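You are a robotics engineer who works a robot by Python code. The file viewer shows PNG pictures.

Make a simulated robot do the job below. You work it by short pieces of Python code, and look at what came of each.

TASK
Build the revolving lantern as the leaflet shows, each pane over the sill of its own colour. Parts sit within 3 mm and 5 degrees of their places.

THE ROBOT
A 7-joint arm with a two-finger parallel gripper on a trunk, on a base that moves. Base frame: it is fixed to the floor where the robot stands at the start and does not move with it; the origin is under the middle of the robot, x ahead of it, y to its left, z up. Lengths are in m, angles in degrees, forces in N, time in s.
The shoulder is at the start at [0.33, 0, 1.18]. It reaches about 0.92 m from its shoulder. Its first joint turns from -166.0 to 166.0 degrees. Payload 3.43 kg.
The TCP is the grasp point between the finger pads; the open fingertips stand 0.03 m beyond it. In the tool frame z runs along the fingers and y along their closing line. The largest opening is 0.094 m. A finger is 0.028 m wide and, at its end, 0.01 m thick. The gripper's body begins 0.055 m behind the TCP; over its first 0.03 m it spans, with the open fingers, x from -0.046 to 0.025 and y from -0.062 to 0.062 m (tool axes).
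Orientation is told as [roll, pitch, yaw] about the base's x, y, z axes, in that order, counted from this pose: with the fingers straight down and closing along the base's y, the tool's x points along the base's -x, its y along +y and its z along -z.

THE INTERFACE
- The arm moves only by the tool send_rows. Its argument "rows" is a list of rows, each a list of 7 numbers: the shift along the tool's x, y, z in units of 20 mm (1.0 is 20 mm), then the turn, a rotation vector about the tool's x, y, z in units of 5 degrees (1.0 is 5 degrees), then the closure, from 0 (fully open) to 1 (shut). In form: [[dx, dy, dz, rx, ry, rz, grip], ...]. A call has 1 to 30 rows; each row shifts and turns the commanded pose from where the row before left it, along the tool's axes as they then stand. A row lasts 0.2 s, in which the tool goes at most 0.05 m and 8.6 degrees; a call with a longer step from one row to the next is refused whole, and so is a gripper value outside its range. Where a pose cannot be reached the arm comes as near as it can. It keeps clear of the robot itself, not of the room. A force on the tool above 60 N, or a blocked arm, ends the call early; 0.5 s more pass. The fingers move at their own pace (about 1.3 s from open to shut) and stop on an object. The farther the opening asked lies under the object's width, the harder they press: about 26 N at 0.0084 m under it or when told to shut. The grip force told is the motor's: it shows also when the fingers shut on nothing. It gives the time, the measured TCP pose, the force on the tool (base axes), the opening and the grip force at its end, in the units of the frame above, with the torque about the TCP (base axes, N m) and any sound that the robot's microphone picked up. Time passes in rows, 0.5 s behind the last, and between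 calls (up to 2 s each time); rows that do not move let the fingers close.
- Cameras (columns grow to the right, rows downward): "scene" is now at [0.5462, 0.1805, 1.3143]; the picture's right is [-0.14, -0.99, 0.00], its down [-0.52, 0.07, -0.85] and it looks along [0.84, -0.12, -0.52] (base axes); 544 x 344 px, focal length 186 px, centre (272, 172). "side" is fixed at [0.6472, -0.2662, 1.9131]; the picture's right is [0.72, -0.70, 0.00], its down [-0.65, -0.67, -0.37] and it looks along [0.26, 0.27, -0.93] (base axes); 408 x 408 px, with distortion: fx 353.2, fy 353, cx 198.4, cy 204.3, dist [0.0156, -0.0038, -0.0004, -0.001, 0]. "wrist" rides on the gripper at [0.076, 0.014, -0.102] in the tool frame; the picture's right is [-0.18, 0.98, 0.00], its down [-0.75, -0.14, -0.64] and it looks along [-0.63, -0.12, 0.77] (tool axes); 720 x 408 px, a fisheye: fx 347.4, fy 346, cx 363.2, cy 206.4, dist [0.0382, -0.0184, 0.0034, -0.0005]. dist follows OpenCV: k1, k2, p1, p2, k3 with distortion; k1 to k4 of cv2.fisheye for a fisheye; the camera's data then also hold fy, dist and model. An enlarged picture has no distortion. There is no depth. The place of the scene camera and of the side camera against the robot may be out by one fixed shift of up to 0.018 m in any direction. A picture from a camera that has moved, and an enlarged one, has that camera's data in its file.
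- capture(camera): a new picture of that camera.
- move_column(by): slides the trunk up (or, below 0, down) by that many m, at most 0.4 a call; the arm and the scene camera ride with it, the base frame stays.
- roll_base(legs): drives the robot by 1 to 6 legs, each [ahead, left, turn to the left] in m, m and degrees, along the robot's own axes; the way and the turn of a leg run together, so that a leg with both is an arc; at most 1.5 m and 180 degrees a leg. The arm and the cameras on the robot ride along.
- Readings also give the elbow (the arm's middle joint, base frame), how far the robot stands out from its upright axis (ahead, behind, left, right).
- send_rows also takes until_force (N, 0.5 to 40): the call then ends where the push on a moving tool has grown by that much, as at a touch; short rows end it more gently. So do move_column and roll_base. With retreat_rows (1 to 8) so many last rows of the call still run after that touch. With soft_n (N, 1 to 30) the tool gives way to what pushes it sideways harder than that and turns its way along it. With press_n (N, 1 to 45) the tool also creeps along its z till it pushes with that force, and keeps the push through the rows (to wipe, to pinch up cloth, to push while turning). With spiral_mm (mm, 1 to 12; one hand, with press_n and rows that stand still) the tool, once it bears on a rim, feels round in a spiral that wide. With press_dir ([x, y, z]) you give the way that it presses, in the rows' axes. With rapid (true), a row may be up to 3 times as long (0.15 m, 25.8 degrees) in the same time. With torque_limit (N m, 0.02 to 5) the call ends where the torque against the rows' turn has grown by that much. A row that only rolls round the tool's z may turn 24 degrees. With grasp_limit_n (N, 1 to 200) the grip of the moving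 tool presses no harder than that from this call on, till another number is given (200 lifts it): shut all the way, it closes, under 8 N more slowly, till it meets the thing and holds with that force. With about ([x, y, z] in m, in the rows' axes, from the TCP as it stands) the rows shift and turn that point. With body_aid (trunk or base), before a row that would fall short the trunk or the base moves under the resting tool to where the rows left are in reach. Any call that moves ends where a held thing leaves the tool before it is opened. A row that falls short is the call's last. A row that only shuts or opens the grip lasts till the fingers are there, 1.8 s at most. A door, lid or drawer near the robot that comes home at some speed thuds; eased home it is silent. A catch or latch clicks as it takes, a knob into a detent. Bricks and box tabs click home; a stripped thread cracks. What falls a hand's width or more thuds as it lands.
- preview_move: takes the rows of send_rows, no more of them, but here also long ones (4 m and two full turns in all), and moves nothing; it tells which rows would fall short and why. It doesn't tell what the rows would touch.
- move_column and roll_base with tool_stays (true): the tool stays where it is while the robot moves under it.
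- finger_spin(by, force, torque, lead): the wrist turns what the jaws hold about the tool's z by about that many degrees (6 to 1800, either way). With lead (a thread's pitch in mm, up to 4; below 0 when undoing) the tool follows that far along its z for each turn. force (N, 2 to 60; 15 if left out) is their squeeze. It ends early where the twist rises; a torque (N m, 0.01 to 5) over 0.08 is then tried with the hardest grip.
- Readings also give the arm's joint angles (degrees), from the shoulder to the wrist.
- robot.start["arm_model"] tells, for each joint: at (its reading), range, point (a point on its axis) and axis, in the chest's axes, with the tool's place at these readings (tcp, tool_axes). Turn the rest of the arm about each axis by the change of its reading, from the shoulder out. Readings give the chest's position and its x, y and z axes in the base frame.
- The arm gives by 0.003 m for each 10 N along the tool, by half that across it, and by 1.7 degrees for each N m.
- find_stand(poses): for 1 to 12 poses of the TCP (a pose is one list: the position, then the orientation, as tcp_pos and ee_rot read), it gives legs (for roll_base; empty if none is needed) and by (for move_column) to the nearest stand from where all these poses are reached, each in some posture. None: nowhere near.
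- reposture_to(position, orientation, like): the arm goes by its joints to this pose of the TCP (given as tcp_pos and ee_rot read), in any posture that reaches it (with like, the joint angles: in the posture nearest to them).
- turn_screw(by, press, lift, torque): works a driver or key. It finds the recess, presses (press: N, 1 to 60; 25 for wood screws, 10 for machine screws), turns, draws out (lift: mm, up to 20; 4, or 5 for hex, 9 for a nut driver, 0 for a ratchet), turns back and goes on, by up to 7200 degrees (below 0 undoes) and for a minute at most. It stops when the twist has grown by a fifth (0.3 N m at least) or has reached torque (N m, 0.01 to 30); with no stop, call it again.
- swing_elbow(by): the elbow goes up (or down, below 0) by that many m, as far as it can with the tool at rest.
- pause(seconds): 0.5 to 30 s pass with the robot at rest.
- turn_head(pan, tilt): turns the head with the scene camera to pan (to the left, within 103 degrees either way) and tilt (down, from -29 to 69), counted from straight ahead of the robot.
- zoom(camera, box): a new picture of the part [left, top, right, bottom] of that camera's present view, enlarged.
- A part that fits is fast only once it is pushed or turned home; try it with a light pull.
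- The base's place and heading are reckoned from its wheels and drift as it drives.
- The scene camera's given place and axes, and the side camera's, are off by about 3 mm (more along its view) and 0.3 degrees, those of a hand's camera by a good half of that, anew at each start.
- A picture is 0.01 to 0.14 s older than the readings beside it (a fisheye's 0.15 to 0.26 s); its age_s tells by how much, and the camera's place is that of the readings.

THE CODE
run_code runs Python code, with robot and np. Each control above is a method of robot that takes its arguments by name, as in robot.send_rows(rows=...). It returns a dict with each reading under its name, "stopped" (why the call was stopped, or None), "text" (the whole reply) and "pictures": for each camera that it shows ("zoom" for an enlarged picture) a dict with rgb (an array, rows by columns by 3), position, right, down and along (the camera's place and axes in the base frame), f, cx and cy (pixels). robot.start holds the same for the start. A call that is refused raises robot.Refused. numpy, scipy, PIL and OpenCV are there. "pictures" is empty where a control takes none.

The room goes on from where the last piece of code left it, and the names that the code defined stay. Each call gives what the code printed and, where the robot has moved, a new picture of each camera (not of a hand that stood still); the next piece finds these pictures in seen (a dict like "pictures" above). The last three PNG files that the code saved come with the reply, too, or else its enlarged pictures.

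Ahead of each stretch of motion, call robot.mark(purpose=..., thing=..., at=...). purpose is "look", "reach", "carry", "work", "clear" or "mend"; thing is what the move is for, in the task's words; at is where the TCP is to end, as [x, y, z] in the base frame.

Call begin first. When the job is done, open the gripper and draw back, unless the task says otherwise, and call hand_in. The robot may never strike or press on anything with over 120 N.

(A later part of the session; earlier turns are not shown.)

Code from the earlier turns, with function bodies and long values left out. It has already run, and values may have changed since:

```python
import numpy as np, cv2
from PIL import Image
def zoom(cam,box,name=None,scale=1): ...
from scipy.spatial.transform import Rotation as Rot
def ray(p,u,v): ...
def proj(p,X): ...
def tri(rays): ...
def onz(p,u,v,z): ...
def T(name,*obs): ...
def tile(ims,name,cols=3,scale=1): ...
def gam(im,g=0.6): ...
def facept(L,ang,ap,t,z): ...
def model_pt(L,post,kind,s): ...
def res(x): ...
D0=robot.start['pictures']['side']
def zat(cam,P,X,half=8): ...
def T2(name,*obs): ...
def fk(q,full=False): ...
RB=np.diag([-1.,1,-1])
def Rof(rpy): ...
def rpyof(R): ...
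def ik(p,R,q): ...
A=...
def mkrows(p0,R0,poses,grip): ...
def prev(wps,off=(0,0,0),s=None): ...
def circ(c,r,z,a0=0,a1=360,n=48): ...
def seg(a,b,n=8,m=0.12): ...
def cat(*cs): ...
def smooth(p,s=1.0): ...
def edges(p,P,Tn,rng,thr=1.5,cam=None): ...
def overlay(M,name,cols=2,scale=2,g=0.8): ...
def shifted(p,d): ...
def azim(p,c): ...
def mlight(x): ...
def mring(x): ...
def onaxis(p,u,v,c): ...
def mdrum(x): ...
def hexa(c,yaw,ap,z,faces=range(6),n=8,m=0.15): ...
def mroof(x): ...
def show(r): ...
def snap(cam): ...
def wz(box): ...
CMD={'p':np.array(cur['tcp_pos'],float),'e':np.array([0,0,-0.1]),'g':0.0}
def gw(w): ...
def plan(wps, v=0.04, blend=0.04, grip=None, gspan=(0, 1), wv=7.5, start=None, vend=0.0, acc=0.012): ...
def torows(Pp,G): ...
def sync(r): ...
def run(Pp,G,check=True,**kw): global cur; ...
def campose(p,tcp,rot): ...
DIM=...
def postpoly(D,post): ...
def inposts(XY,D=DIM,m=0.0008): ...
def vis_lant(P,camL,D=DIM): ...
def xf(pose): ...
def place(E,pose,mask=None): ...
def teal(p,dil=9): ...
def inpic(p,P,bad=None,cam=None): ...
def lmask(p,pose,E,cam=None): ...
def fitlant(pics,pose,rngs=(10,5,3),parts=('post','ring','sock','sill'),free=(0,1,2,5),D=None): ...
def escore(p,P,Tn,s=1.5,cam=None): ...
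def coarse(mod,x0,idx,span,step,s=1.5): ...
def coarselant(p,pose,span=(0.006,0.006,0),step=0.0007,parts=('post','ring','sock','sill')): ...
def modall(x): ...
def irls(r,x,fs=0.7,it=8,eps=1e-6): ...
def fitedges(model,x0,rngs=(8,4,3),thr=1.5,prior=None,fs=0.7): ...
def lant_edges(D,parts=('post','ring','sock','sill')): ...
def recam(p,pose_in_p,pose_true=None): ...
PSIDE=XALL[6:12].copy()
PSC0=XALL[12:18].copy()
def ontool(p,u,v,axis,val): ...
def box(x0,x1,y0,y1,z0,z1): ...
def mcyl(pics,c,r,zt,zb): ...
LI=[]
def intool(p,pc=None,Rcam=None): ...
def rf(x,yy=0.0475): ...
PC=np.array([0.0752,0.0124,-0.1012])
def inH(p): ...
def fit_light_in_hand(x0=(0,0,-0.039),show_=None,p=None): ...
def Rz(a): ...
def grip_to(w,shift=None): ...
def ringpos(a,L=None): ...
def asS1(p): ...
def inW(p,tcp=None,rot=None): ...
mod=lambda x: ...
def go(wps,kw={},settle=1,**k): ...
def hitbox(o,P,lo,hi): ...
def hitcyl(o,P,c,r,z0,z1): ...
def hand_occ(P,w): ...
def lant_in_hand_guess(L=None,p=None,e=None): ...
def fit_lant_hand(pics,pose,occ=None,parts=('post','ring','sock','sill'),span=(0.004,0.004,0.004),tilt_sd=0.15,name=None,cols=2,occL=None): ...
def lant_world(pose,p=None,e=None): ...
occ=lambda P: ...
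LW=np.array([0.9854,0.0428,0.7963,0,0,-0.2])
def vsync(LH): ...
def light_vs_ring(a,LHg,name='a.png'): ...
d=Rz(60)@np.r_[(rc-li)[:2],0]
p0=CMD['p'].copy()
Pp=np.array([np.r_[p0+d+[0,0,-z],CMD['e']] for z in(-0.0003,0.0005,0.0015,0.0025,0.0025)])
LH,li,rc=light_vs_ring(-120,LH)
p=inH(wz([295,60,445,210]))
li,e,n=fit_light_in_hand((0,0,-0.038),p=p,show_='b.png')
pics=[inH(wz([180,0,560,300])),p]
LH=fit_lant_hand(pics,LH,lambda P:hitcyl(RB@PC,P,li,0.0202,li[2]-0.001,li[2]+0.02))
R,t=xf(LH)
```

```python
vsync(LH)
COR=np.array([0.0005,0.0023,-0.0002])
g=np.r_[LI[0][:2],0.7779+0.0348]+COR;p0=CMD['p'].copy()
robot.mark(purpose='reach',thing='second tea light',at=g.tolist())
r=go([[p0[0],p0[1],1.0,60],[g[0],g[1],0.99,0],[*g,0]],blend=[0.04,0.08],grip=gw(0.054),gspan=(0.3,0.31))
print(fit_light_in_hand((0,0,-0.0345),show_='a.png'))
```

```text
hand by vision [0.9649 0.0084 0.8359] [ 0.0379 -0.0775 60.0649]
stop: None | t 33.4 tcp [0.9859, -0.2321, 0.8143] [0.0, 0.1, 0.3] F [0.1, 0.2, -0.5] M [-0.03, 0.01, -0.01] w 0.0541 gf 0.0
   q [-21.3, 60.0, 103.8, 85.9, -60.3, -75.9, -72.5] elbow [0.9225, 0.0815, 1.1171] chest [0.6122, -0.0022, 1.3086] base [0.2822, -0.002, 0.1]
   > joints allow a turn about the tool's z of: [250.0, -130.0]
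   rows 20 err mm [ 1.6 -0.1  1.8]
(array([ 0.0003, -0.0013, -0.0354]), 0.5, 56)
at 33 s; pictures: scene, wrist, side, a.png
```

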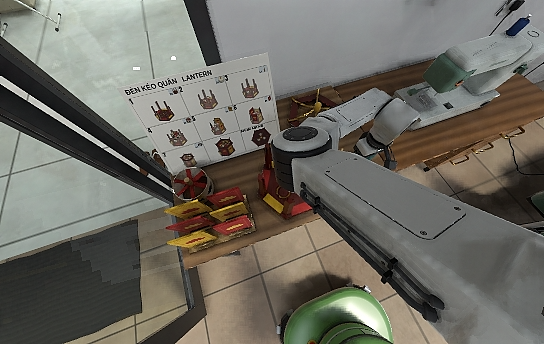

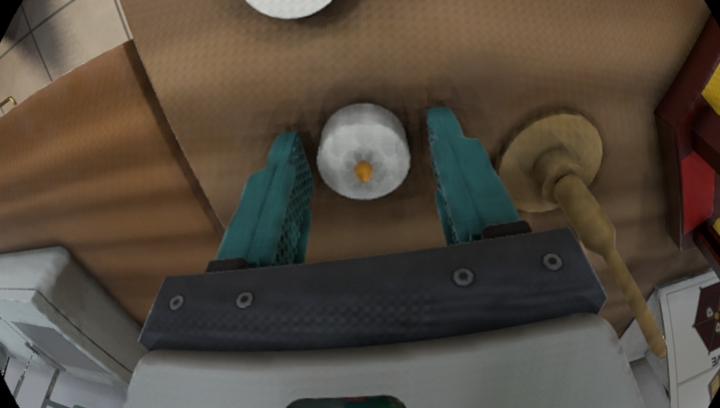

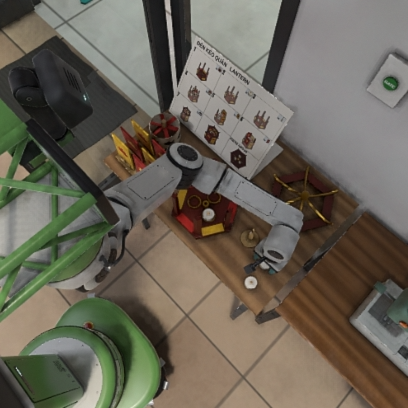

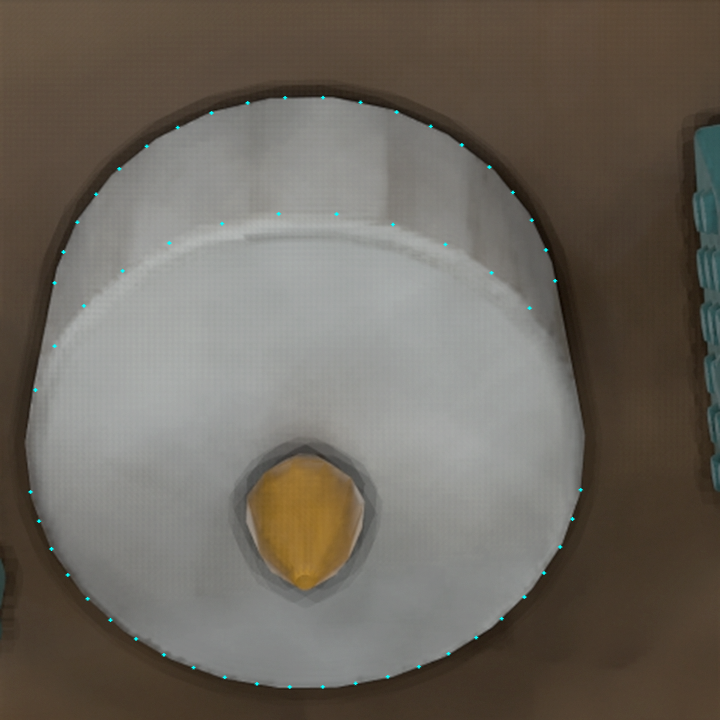

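```python
SPW=dict(p=inH(wz([470,90,700,380])),tcp=np.r_[LI[0][:2],0.7779]+COR-[0.0003,-0.0013,-0.0354],yaw=0.15)
Image.fromarray(gam(SPW['p']['rgb'],0.7)).save('b.png')
PSIDE_T=lambda p:recam(p,PSIDE)
def check_light(a,pics):
    c=ringpos(a)
    def mod(x):
        return [(p,*circ(x[:2],0.0189,x[2],azim(p,c)+80,azim(p,c)+280,30)) for p in pics]
    return mod
dl=recam(zat('side',D0,ringpos(-120)-[0.012,0.0086,0.0036]+[0,0,0.012],9),PSIDE)
overlay(check_light(-120,[dl])(ringpos(-120)+[0,0,0.0176]),'a.png',scale=2)
robot.mark(purpose='reach',thing='second tea light',at=(CMD['p']+[0,-0.0013,-0.0005]).tolist())
r=grip_to(0,[0.0003,-0.0013,-0.0005])
li,e,n=fit_light_in_hand((0,0,-0.0345));print(li)
CMD['p']=np.r_[LI[0][:2],0.7779]+COR-li
h=ringpos(0)+[0,0,0.007+0.005]-li;p0=CMD['p'].copy()
robot.mark(purpose='carry',thing='second tea light',at=(h-[0,0,0.007]).tolist())
r=go([[p0[0],p0[1],1.0,0],[h[0],h[1],1.0,0],[*h,0]],blend=[0.06,0.03],v=0.035,acc=0.01)
```

```text
stop: None | t 34.7 tcp [0.9846, -0.2336, 0.8149] [0.0, 0.1, 0.3] F [0.4, 0.6, 0.0] M [0.02, -0.01, 0.0] w 0.0358 gf 25.9
   q [-20.9, 59.9, 103.6, 85.7, -60.3, -76.0, -72.5] elbow [0.9204, 0.078, 1.1161] chest [0.6122, -0.0022, 1.3086] base [0.2823, -0.002, 0.1]
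   > joints allow a turn about the tool's z of: [250.0, -130.0]
   rows 2 err mm [-0.  -0.3  2.9]
[-0.0003 -0.0001 -0.0346]
stop: None | t 39.4 tcp [1.0256, 0.0412, 0.8439] [0.0, 0.0, 0.3] F [-0.7, 0.1, -0.5] M [-0.01, 0.0, 0.0] w 0.0358 gf 25.7
   q [-60.2, 66.2, 108.2, 94.0, -64.0, -75.2, -41.5] elbow [0.8085, 0.2691, 1.1465] chest [0.6115, -0.0009, 1.3104] base [0.2822, -0.002, 0.1]
   > joints allow a turn about the tool's z of: [220.0, -170.0]
   rows 22 err mm [-0.1 -1.6  1. ]
at 39 s; pictures: scene, wrist, side, b.png, a.png
```

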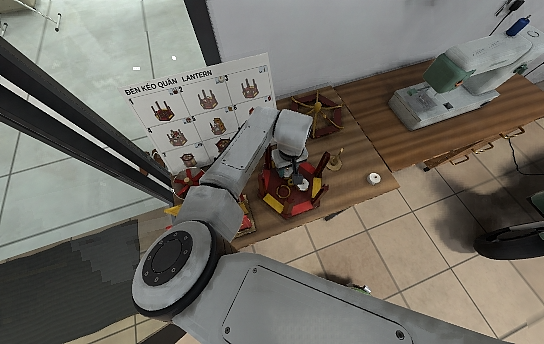

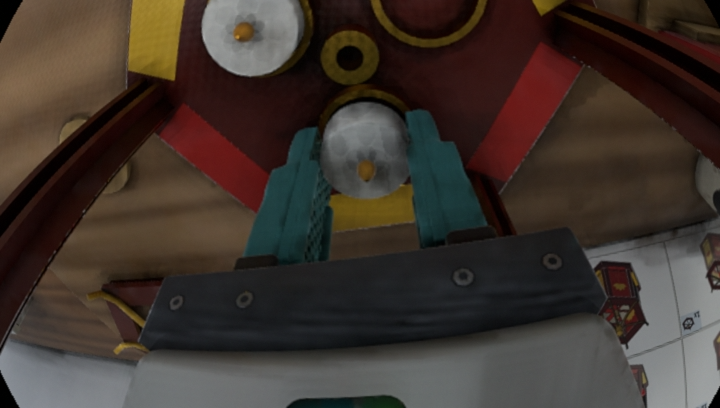

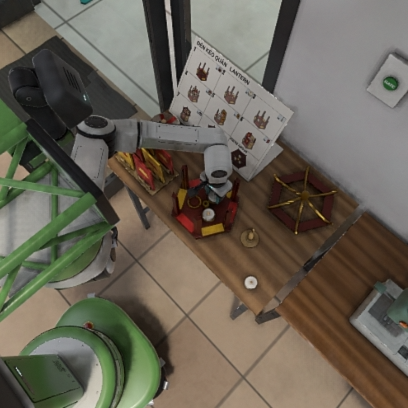

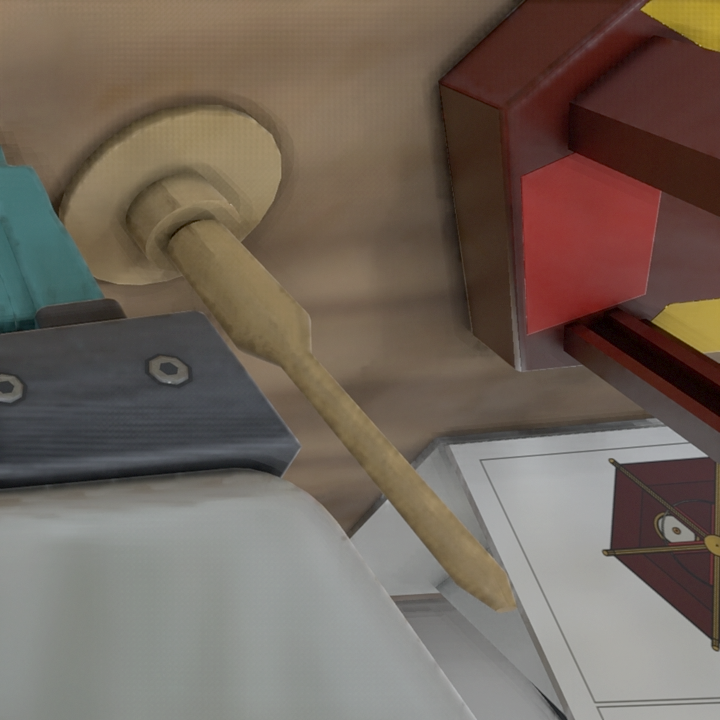

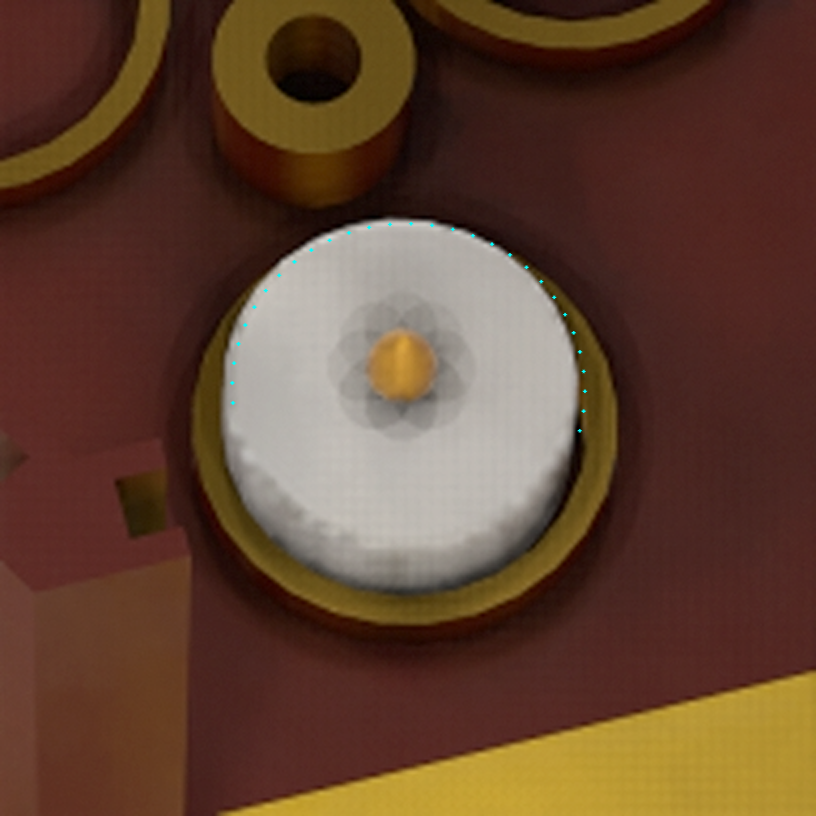

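```python
PLACED=[-120]
def occL_lights(cl,P):
    m=np.zeros(len(P),bool)
    for a in PLACED: m|=hitcyl(cl,P,Rz(a)@[0.04,0,0],0.0208,0.0066,0.019)
    return m
def light_vs_ring(a,LHg,name='a.png',z0=-0.0345):
    li,_,_=fit_light_in_hand((0,0,z0))
    pics=[inH(wz([130,0,590,300])),inH(wz([280,0,460,170]))]
    LH=fit_lant_hand(pics,LHg,lambda P:hitcyl(RB@PC,P,li,0.0202,li[2]-0.001,li[2]+0.02),name=name,occL=occL_lights)
    R,t=xf(LH);rc=R@(Rz(a)@[0.04,0,DIM['hr']])+t;print('light',li,'ring top in hand',rc,'minus light bottom',rc-li)
    return LH,li,rc
LH,li,rc=light_vs_ring(0,lant_in_hand_guess())
def toL(p,LH):
    R,t=xf(LH);q=dict(p);q['position']=R.T@(p['position']-t)
    for k in('right','down','along'):q[k]=R.T@p[k]
    return q
pl=toL(inH(wz([190,0,320,100])),LH);dlL=toL(dl,LW)
c=Rz(-120)@[0.04,0,0]
mod=lambda x:[(p,*circ(x[:2],0.0189,x[2],azim(p,c)+80,azim(p,c)+280,30)) for p in(pl,dlL)]
x,e,n=fitedges(mod,[c[0],c[1],0.0176],rngs=(10,6,4));print('light 1',x,c,e,n);overlay(mod(x),'b.png',scale=1)
```

```text
lantern in hand [-0.0399  0.0008 -0.0464 -0.0728  0.0423 -0.4056] res 0.19 252 sd [0.01 0.01 0.02 0.02 0.03 0.01]
light [-0.0003 -0.0001 -0.0345] ring top in hand [ 0.0001  0.0005 -0.0397] minus light bottom [ 0.0004  0.0006 -0.0052]
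light 1 [-0.0206 -0.034   0.0189] [-0.02   -0.0346  0.    ] 0.22 59
at 39 s; pictures: a.png, b.png
```

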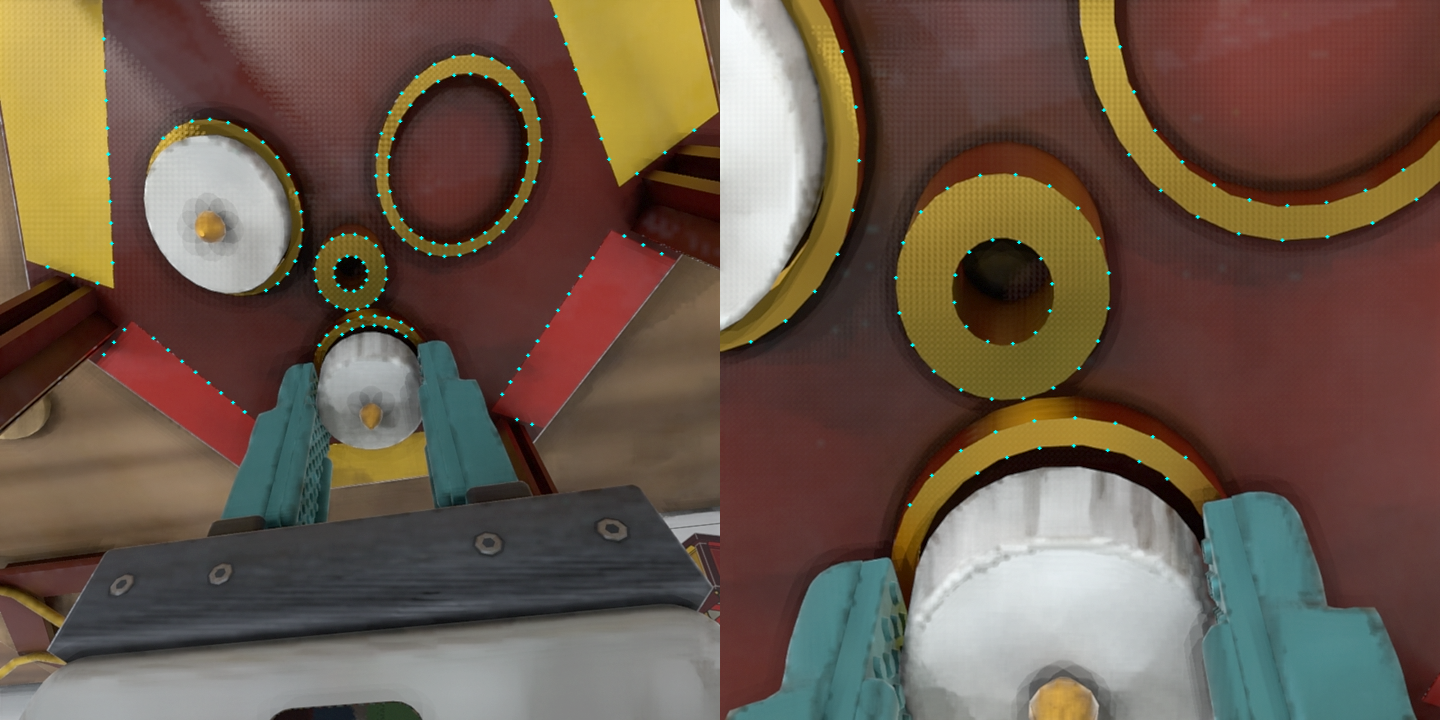

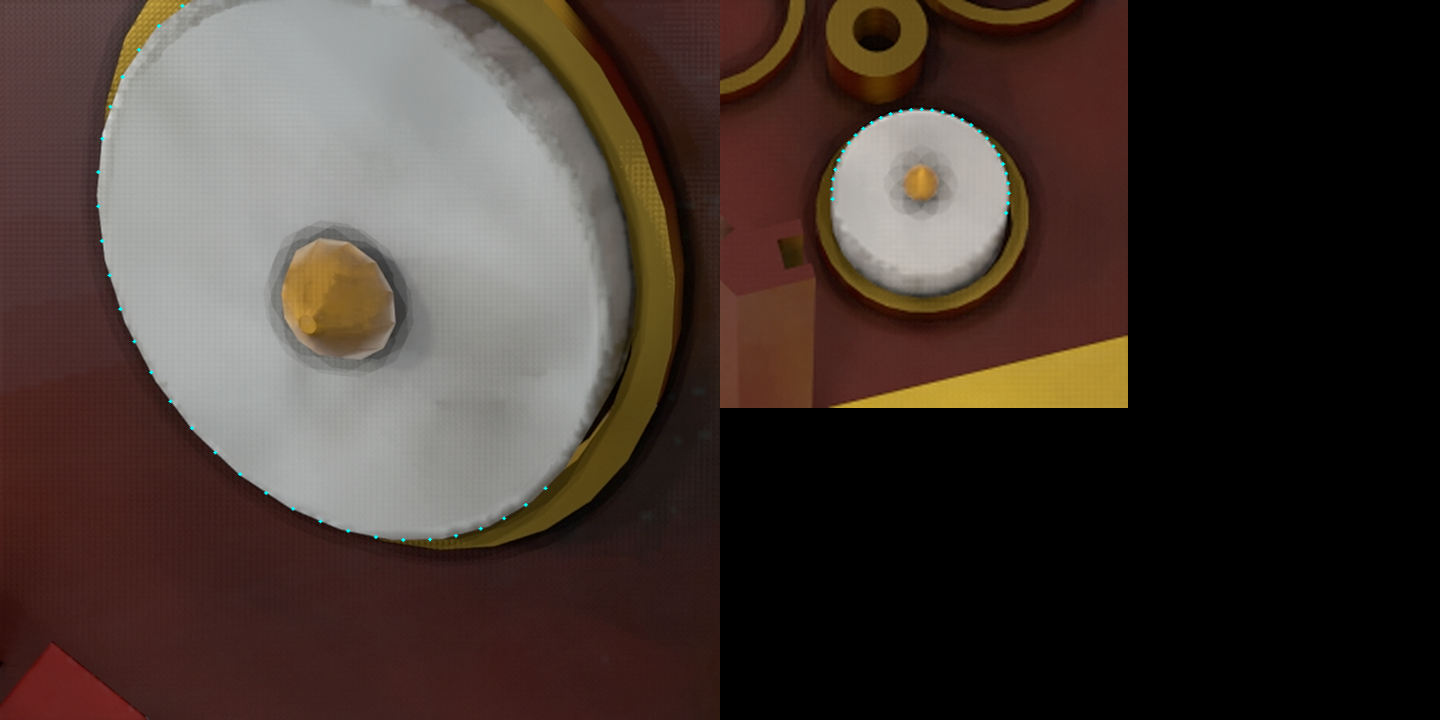

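```python
def lower_light(LH,li,rc):
    vsync(LH)
    d=Rz(CMD['e'][2])@np.r_[(rc-li)[:2],0];p0=CMD['p'].copy();D=-0.0324-rc[2]
    Pp=np.array([np.r_[p0+d+[0,0,-z],CMD['e']] for z in np.array([0.15,0.4,0.7,0.9,1,1])*D])
    return run(Pp,np.ones(len(Pp)),until_force=4)
r=lower_light(LH,li,rc)
LH,li,rc=light_vs_ring(0,lant_in_hand_guess())
```

```text
hand by vision [1.0253 0.0422 0.8427] [ 0.0725 -0.0429  0.2055]
stop: stopped in row 6: the force on the tool changed by as much as was asked; the commanded pose now lies on the row's line, as far along as the tool got | t 41.2 tcp [1.025, 0.0427, 0.8367] [-0.1, 0.0, 0.3] F [-1.1, 0.3, 1.6] M [-0.03, 0.0, -0.01] w 0.0358 gf 26.3
   q [-60.2, 65.6, 108.5, 92.9, -63.6, -74.6, -40.9] elbow [0.8052, 0.2687, 1.1441] chest [0.6114, -0.0008, 1.3104] base [0.2822, -0.002, 0.1]
   > joints allow a turn about the tool's z of: [220.0, -170.0]
   > stopped in row 6: the force on the tool changed by as much as was asked; the commanded pose now lies on the row's line, as far along as the tool got
   rows 6 err mm [-0.7 -0.1  1.3]
lantern in hand [-0.0403 -0.0003 -0.0389 -0.0386  0.0358 -0.4028] res 0.21 241 sd [0.01 0.01 0.02 0.02 0.03 0.01]
light [ 0.0001 -0.0002 -0.035 ] ring top in hand [-0.0003 -0.0005 -0.0322] minus light bottom [-0.0004 -0.0003  0.0029]
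at 41 s; pictures: scene, wrist, side, a.png
```

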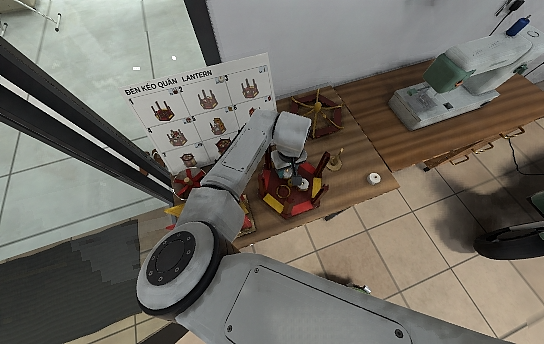

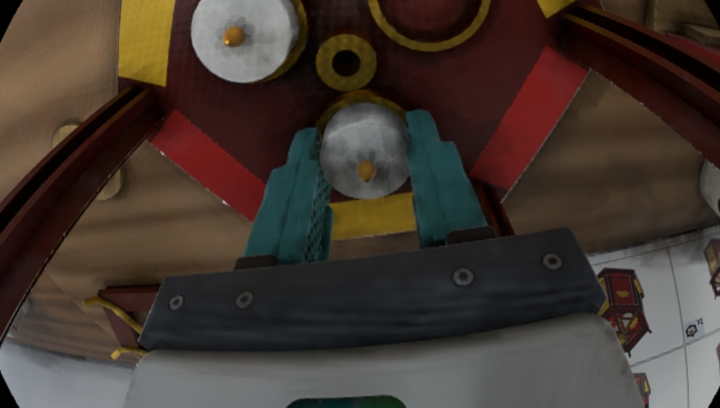

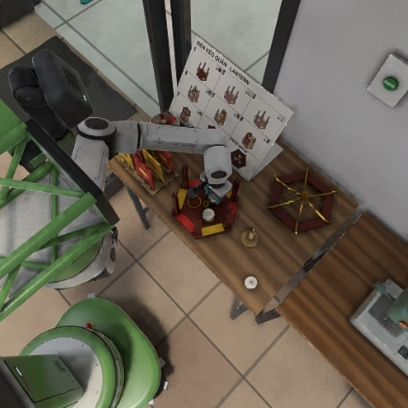

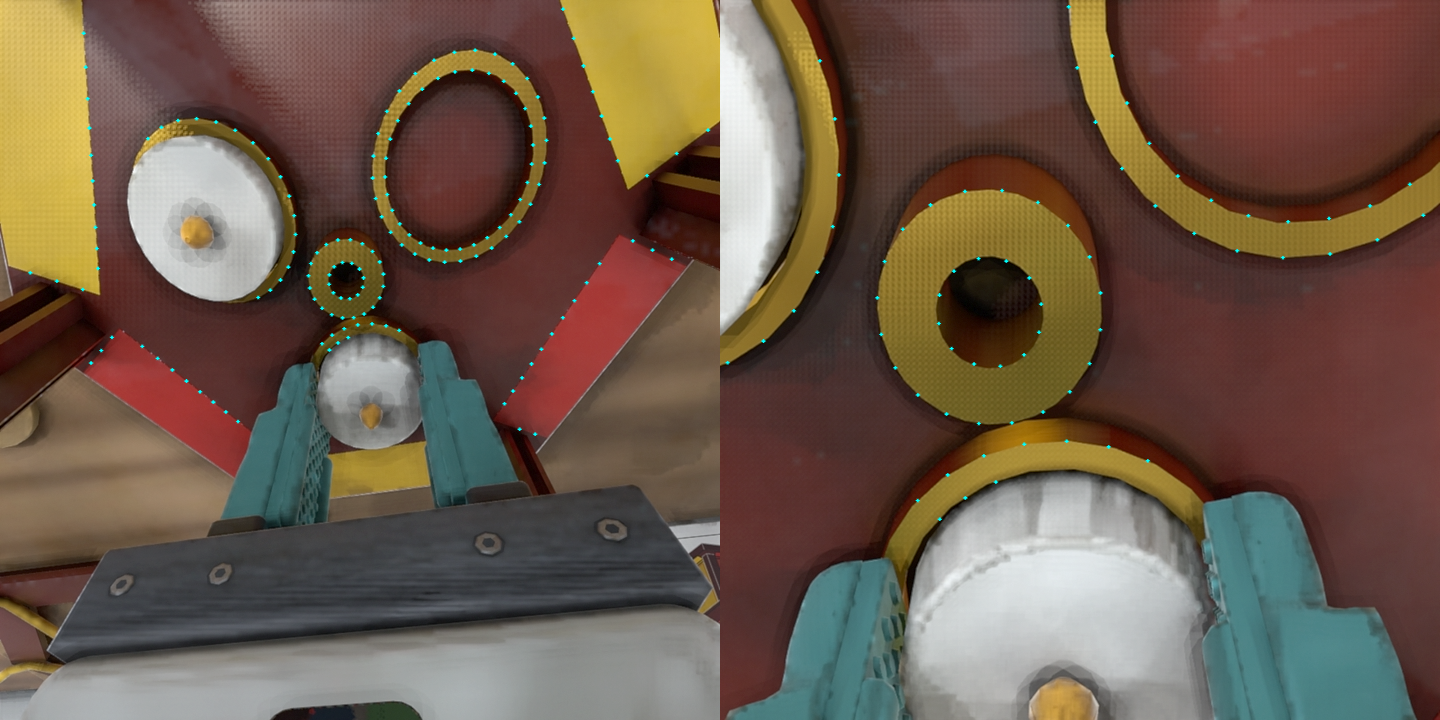

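```python
vsync(LH);CMD['e'][2]=0.2
robot.mark(purpose='clear',thing='second tea light',at=CMD['p'].tolist())
r=grip_to(0.053)
PLACED=[-120,0]
g=np.r_[LI[2][:2],0.7779+0.0348]+COR;p0=CMD['p'].copy()
robot.mark(purpose='reach',thing='third tea light',at=g.tolist())
r=go([[p0[0],p0[1],1.0,0],[g[0],g[1],0.99,-60],[*g,-60]],blend=[0.04,0.08])
print(fit_light_in_hand((0,0,-0.0345),show_='a.png'))
```

```text
hand by vision [1.0257 0.0432 0.8352] [ 0.0384 -0.0361  0.2028]
stop: None | t 42.0 tcp [1.0251, 0.0427, 0.8363] [-0.1, 0.0, 0.3] F [0.6, -0.3, -0.6] M [-0.03, -0.04, 0.01] w 0.0532 gf 0.1
   q [-60.2, 65.6, 108.5, 92.9, -63.6, -74.5, -40.8] elbow [0.8052, 0.2687, 1.1441] chest [0.6115, -0.0009, 1.3103] base [0.2823, -0.002, 0.1]
   > mean force: [0.06, 0.54, 1.11]
   > joints allow a turn about the tool's z of: [220.0, -170.0]
   rows 1 err mm [-0.6 -0.5  1.1]
stop: None | t 46.2 tcp [0.9053, -0.2428, 0.8128] [0.3, 0.4, -60.1] F [-0.1, -0.3, -0.7] M [0.01, -0.01, 0.0] w 0.0532 gf 0.1
   q [-18.9, 62.0, 111.4, 96.9, -58.5, -75.2, -27.8] elbow [0.9261, 0.0699, 1.1219] chest [0.6109, -0.002, 1.309] base [0.2822, -0.002, 0.1]
   > joints allow a turn about the tool's z of: [210.0, -190.0]
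   rows 20 err mm [ 1.3 -1.2  0.3]
(array([-0.0006, -0.0019, -0.0344]), 0.6, 56)
at 46 s; pictures: scene, wrist, side, a.png
```

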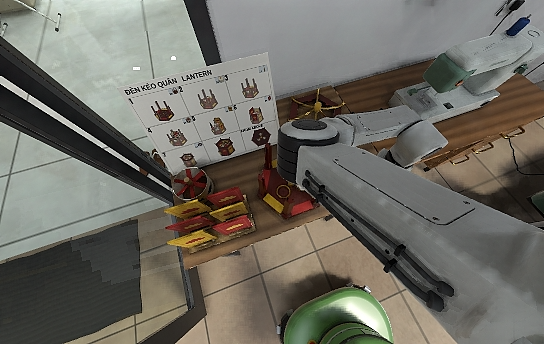

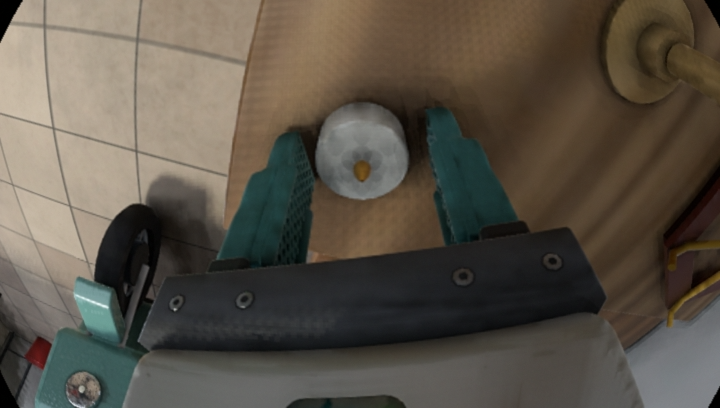

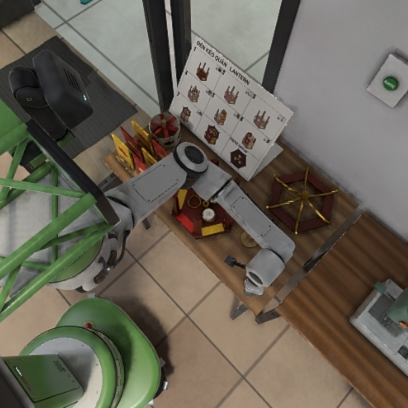

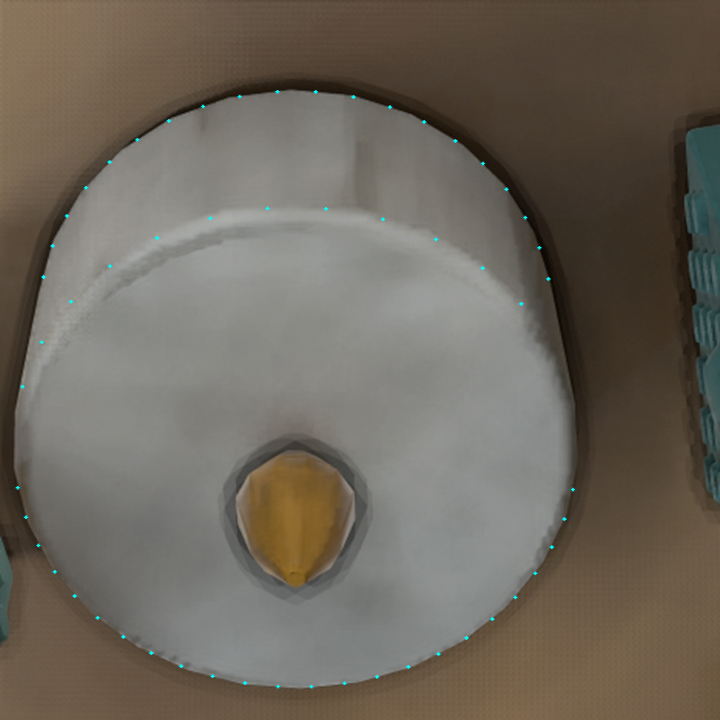

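```python
SPW2=dict(p=inH(wz([580,0,720,140])))
sh=Rz(-60)@[-0.0006,-0.0019,0]
robot.mark(purpose='reach',thing='third tea light',at=(CMD['p']+sh).tolist())
r=grip_to(0,sh)
li,e,n=fit_light_in_hand((0,0,-0.0345));print(li)
CMD['p']=np.r_[LI[2][:2],0.7779]+COR-Rz(-60)@li
h=ringpos(120)+[0,0,0.007+0.005]-Rz(-60)@li;p0=CMD['p'].copy()
robot.mark(purpose='carry',thing='third tea light',at=(h-[0,0,0.007]).tolist())
r=go([[p0[0],p0[1],1.0,-60],[h[0],h[1],1.0,-60],[*h,-60]],blend=[0.07,0.03],v=0.035,acc=0.01,settle=2)
LH,li,rc=light_vs_ring(120,lant_in_hand_guess())
```

```text
stop: None | t 47.6 tcp [0.9054, -0.2429, 0.8126] [0.3, 0.4, -60.1] F [0.7, -0.4, 0.4] M [0.04, -0.02, -0.02] w 0.0363 gf 26.0
   q [-19.0, 62.0, 111.4, 97.3, -58.3, -75.4, -28.1] elbow [0.9265, 0.0711, 1.121] chest [0.6109, -0.0021, 1.309] base [0.2823, -0.002, 0.1]
   > joints allow a turn about the tool's z of: [210.0, -190.0]
   rows 2 err mm [ 3.3 -0.8  0.1]
[ 0.0006 -0.0001 -0.0333]
stop: None | t 52.5 tcp [0.9637, 0.0749, 0.8455] [0.3, 0.1, -60.1] F [-0.2, 1.0, 0.2] M [-0.01, 0.0, 0.0] w 0.0363 gf 26.1
   q [-70.4, 69.3, 115.1, 104.2, -62.3, -72.8, 17.1] elbow [0.7593, 0.3096, 1.1654] chest [0.6113, -0.0016, 1.3114] base [0.2822, -0.002, 0.1]
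   > mean force: [0.27, -0.09, -0.05]
   > joints allow a turn about the tool's z of: [130.0, -310.0]
   rows 24 err mm [-1.6 -3.1  3.9]
lantern in hand [ 0.0402 -0.0001 -0.0474  0.0106  0.0815 59.9647] res 0.21 130 sd [0.02 0.02 0.05 0.04 0.04 0.02]
light [ 0.0006 -0.0001 -0.0333] ring top in hand [ 0.0003 -0.0001 -0.0407] minus light bottom [-0.0003  0.     -0.0073]
at 53 s; pictures: scene, wrist, side, a.png
```

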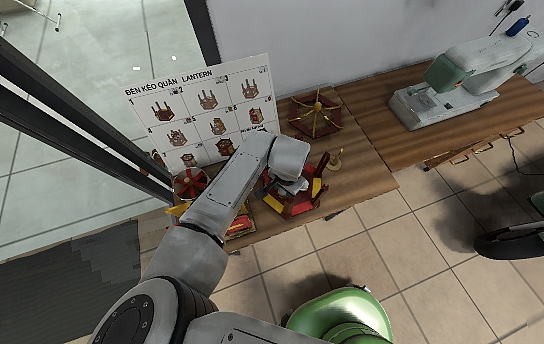

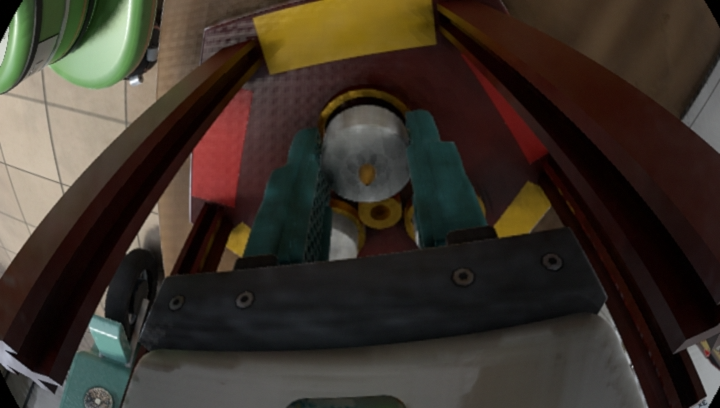

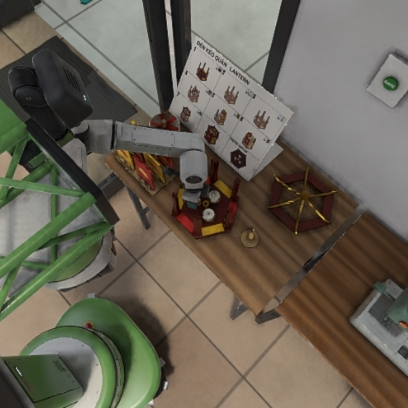

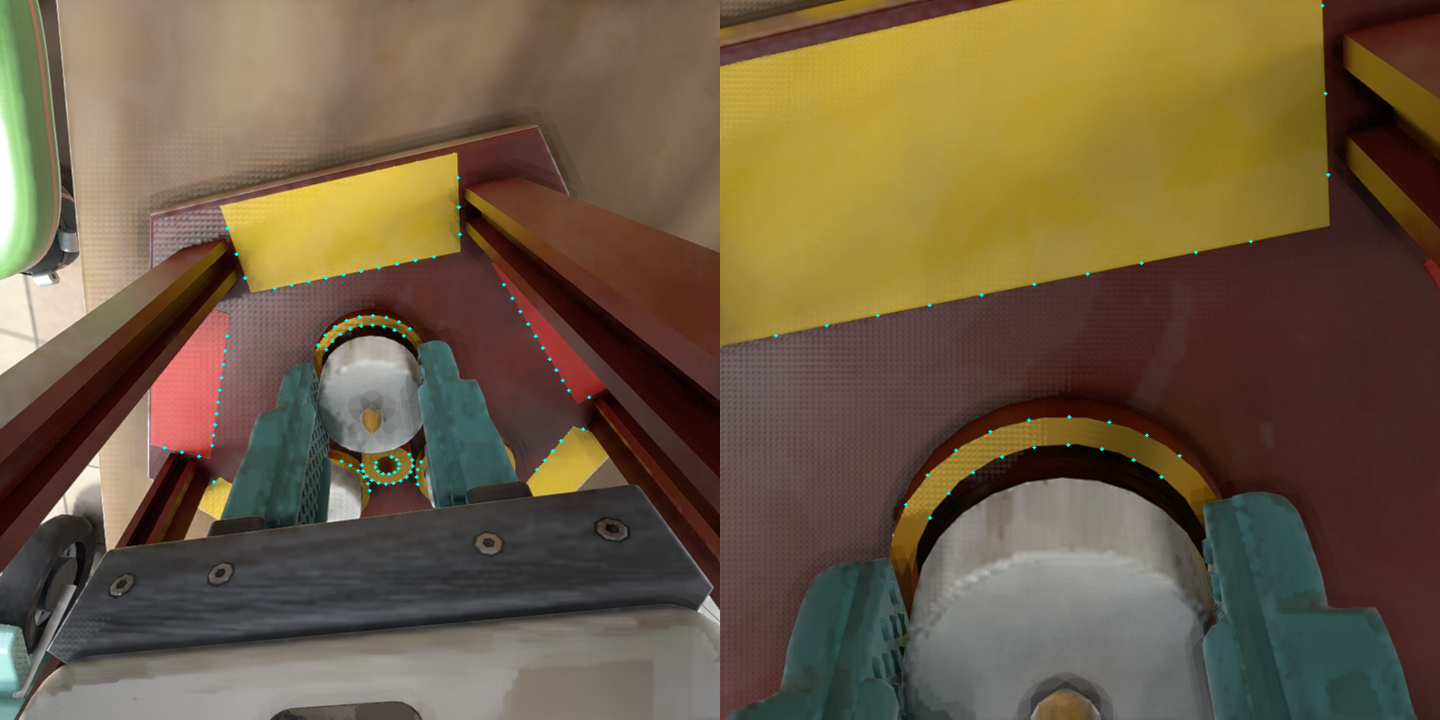

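```python
e_keep=CMD['e'].copy()
_sync=sync
def sync(r):   # after a stop keep the commanded turn (readings of it are noisy); the place comes from the reading until vision replaces it
    CMD['p']=np.array(r['tcp_pos'],float)
r=lower_light(LH,li,rc)
LH,li,rc=light_vs_ring(120,lant_in_hand_guess(p=ringpos(120)+[0,0,0.0392]))
```

```text
hand by vision [0.9655 0.0778 0.8437] [  0.0653  -0.05   -60.1647]
stop: None | t 53.9 tcp [0.9631, 0.077, 0.8373] [0.2, 0.1, -60.1] F [0.9, 0.0, 0.7] M [-0.06, 0.03, -0.04] w 0.0363 gf 25.5
   q [-70.4, 68.6, 115.6, 103.2, -61.8, -72.1, 17.6] elbow [0.7568, 0.3084, 1.1601] chest [0.6113, -0.0017, 1.3114] base [0.2823, -0.002, 0.1]
   > joints allow a turn about the tool's z of: [130.0, -310.0]
   rows 6 err mm [-2.2 -1.1  1.8]
lantern in hand [ 0.0412  0.0006 -0.0399  0.0025  0.0911 59.9539] res 0.19 109 sd [0.02 0.02 0.05 0.04 0.03 0.02]
light [ 0.0007 -0.     -0.0334] ring top in hand [ 0.0012  0.0007 -0.0331] minus light bottom [0.0005 0.0007 0.0003]
at 54 s; pictures: scene, wrist, side, a.png
```

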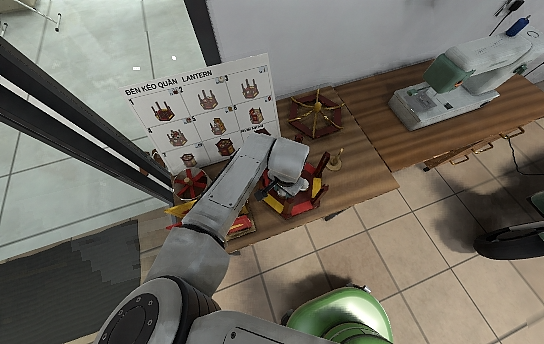

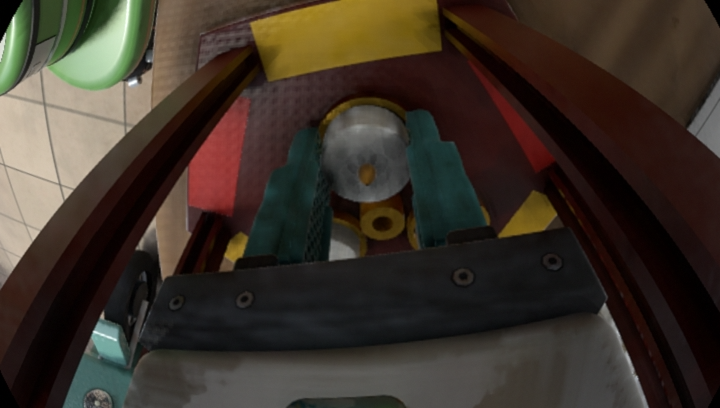

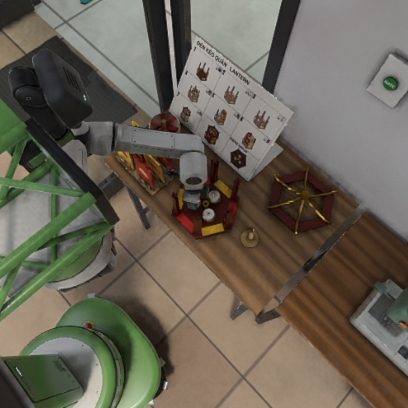

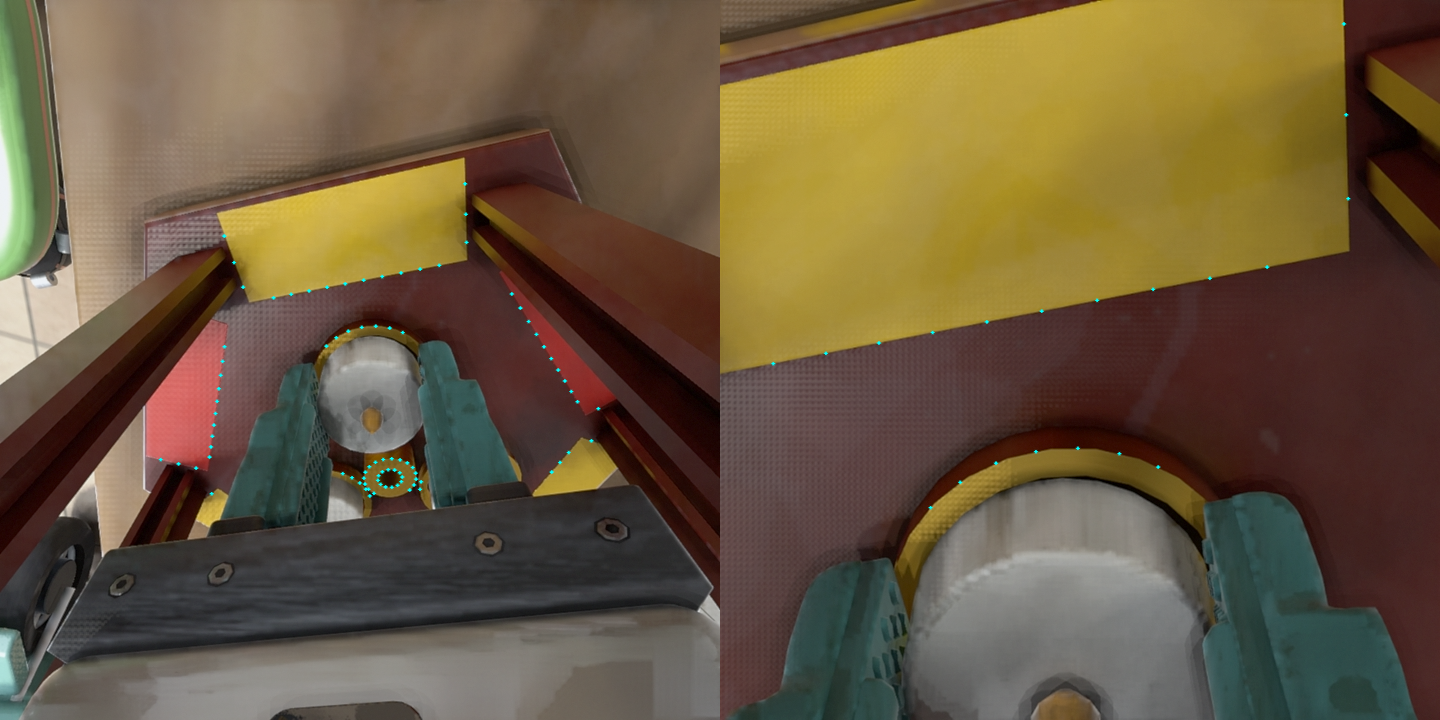

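```python
vsync(LH)
robot.mark(purpose='clear',thing='third tea light',at=CMD['p'].tolist())
r=grip_to(0.05,Rz(-60)@[0.0004,0.0005,-0.0008])
PLACED=[-120,0,120]
pics=[inH(wz([130,0,590,300])),inH(wz([280,40,460,220]))]
LH=fit_lant_hand(pics,LH,occL=occL_lights)
pl=toL(pics[1],LH);c=Rz(120)@[0.04,0,0]
mod=lambda x:[(pl,*circ(x[:2],0.0189,x[2],azim(pl,c)+100,azim(pl,c)+260,30))]
x,e,n=fitedges(lambda x:mod([x[0],x[1],0.0189]),[c[0],c[1]],rngs=(10,6,4));print('light 3 if seated',x,c,e,n);overlay(mod([*x,0.0189]),'a.png',scale=1)
```

```text
hand by vision [0.9644 0.0782 0.8362] [  0.0776  -0.0478 -60.154 ]
stop: None | t 54.8 tcp [0.9635, 0.0772, 0.835] [0.2, 0.1, -60.1] F [0.0, -0.2, -0.4] M [-0.01, -0.02, 0.0] w 0.0501 gf 0.0
   q [-70.4, 68.5, 115.7, 103.0, -61.7, -72.0, 17.7] elbow [0.7565, 0.3038, 1.1608] chest [0.6113, -0.0016, 1.3114] base [0.2823, -0.002, 0.1]
   > joints allow a turn about the tool's z of: [140.0, -310.0]
   rows 2 err mm [-1.5 -0.9 -0.4]
lantern in hand [ 0.0417 -0.0005 -0.0385  0.1373  0.0954 59.9017] res 0.2 118 sd [0.02 0.02 0.03 0.04 0.03 0.02]
light 3 if seated [-0.0204  0.0354] [-0.02    0.0346  0.    ] 0.37 30
at 55 s; pictures: scene, wrist, side, a.png
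```

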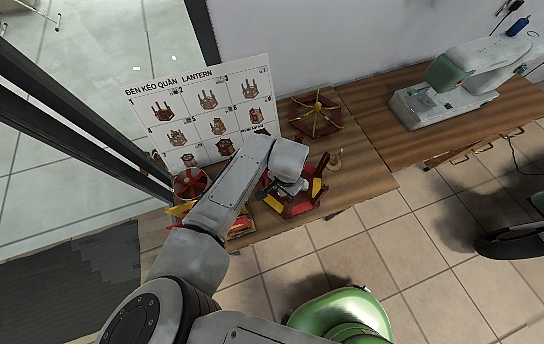

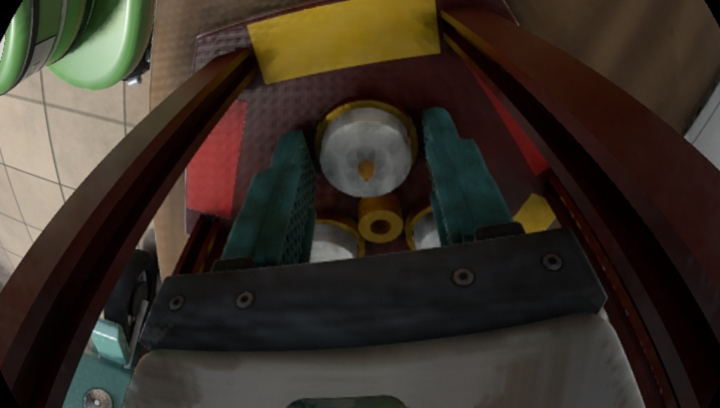

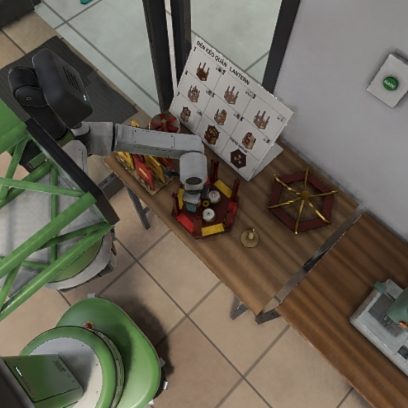

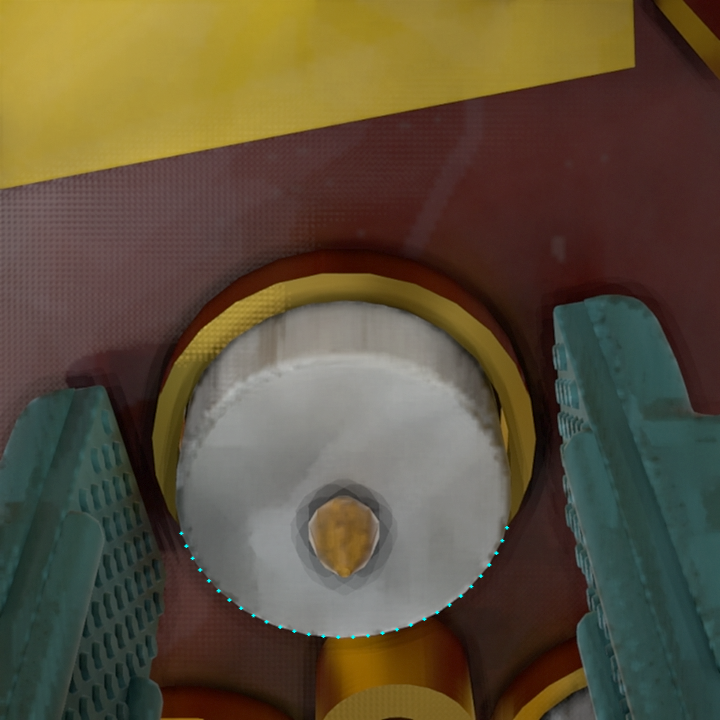

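```python
def handpic_to_world(p,tcp,yaw):
    R=Rz(yaw);q=dict(p);q['position']=np.array(tcp)+R@p['position']
    for k in('right','down','along'):q[k]=R@p[k]
    return q
def sil(p,base,ax,r,h0,h1,n=8):
    # silhouette lines of a cylinder of radius r about the axis base+h*ax
    v=p['position']-base;v=v-ax*(v@ax);d=np.linalg.norm(v);v/=d;w=np.cross(ax,v);c=r/d;s=np.sqrt(1-c*c)
    return cat(*[seg(base+h0*ax+r*(c*v+k*s*w),base+h1*ax+r*(c*v+k*s*w),n,0) for k in(1,-1)])
def axis(a,b): v=np.array([a,b,1.0]);return v/np.linalg.norm(v)
spw=handpic_to_world(SPW['p'],SPW['tcp'],SPW['yaw'])
sp_pics=[spw,recam(A[2],PSC0),recam(A[3],PSC0),recam(zat('side',D0,[1.0,-0.149,0.83],12),PSIDE)]
def mspin(x,pics=sp_pics):
    b=np.r_[x[:2],0.81];ax=axis(x[2],x[3]);M=[]
    for p in pics:
        E=cat(sil(p,b,ax,x[4],-0.008,0.018),sil(p,b,ax,x[5],0.035,0.068,10));M.append((p,*E))
    return M
x=coarse(mspin,[1.0109,-0.140,0,0,0.0075,0.003],(0,1,2,3),(0.002,0.002,0.03,0.03),(0.001,0.001,0.015,0.015))
x,e,n=fitedges(mspin,x,rngs=(6,4,3));print(x,e,n);SP=x
overlay(mspin(x),'a.png',cols=2,scale=1)
def along_axis(p,u,v,b,ax):
    o,d=ray(p,u,v);A_=np.stack([ax,-d],1);t=np.linalg.lstsq(A_,o-b,rcond=None)[0];X=b+t[0]*ax;return round(X[2],4),round(np.linalg.norm(o+t[1]*d-X),4)
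b=np.r_[x[:2],0.81];ax=axis(x[2],x[3])
for nm,u,v in[('tip',514,607),('neck',312,352),('neck',283,369),('shoulder',309,315),('shoulder',245,351),('body low',222,223),('body low',169,250),('collar',232,205),('collar',150,255)]: print(nm,along_axis(spw,u,v,b,ax))
```

```text
[ 1.0105 -0.1406  0.0043  0.0009  0.0074  0.003 ] 0.36 125
tip (np.float64(0.8862), np.float64(0.0009))
neck (np.float64(0.8394), np.float64(0.0031))
neck (np.float64(0.8401), np.float64(0.003))
shoulder (np.float64(0.8318), np.float64(0.0073))
shoulder (np.float64(0.8328), np.float64(0.0067))
body low (np.float64(0.7972), np.float64(0.0073))
body low (np.float64(0.7955), np.float64(0.0065))
collar (np.float64(0.7943), np.float64(0.0118))
collar (np.float64(0.794), np.float64(0.0111))
at 55 s; pictures: a.png
```

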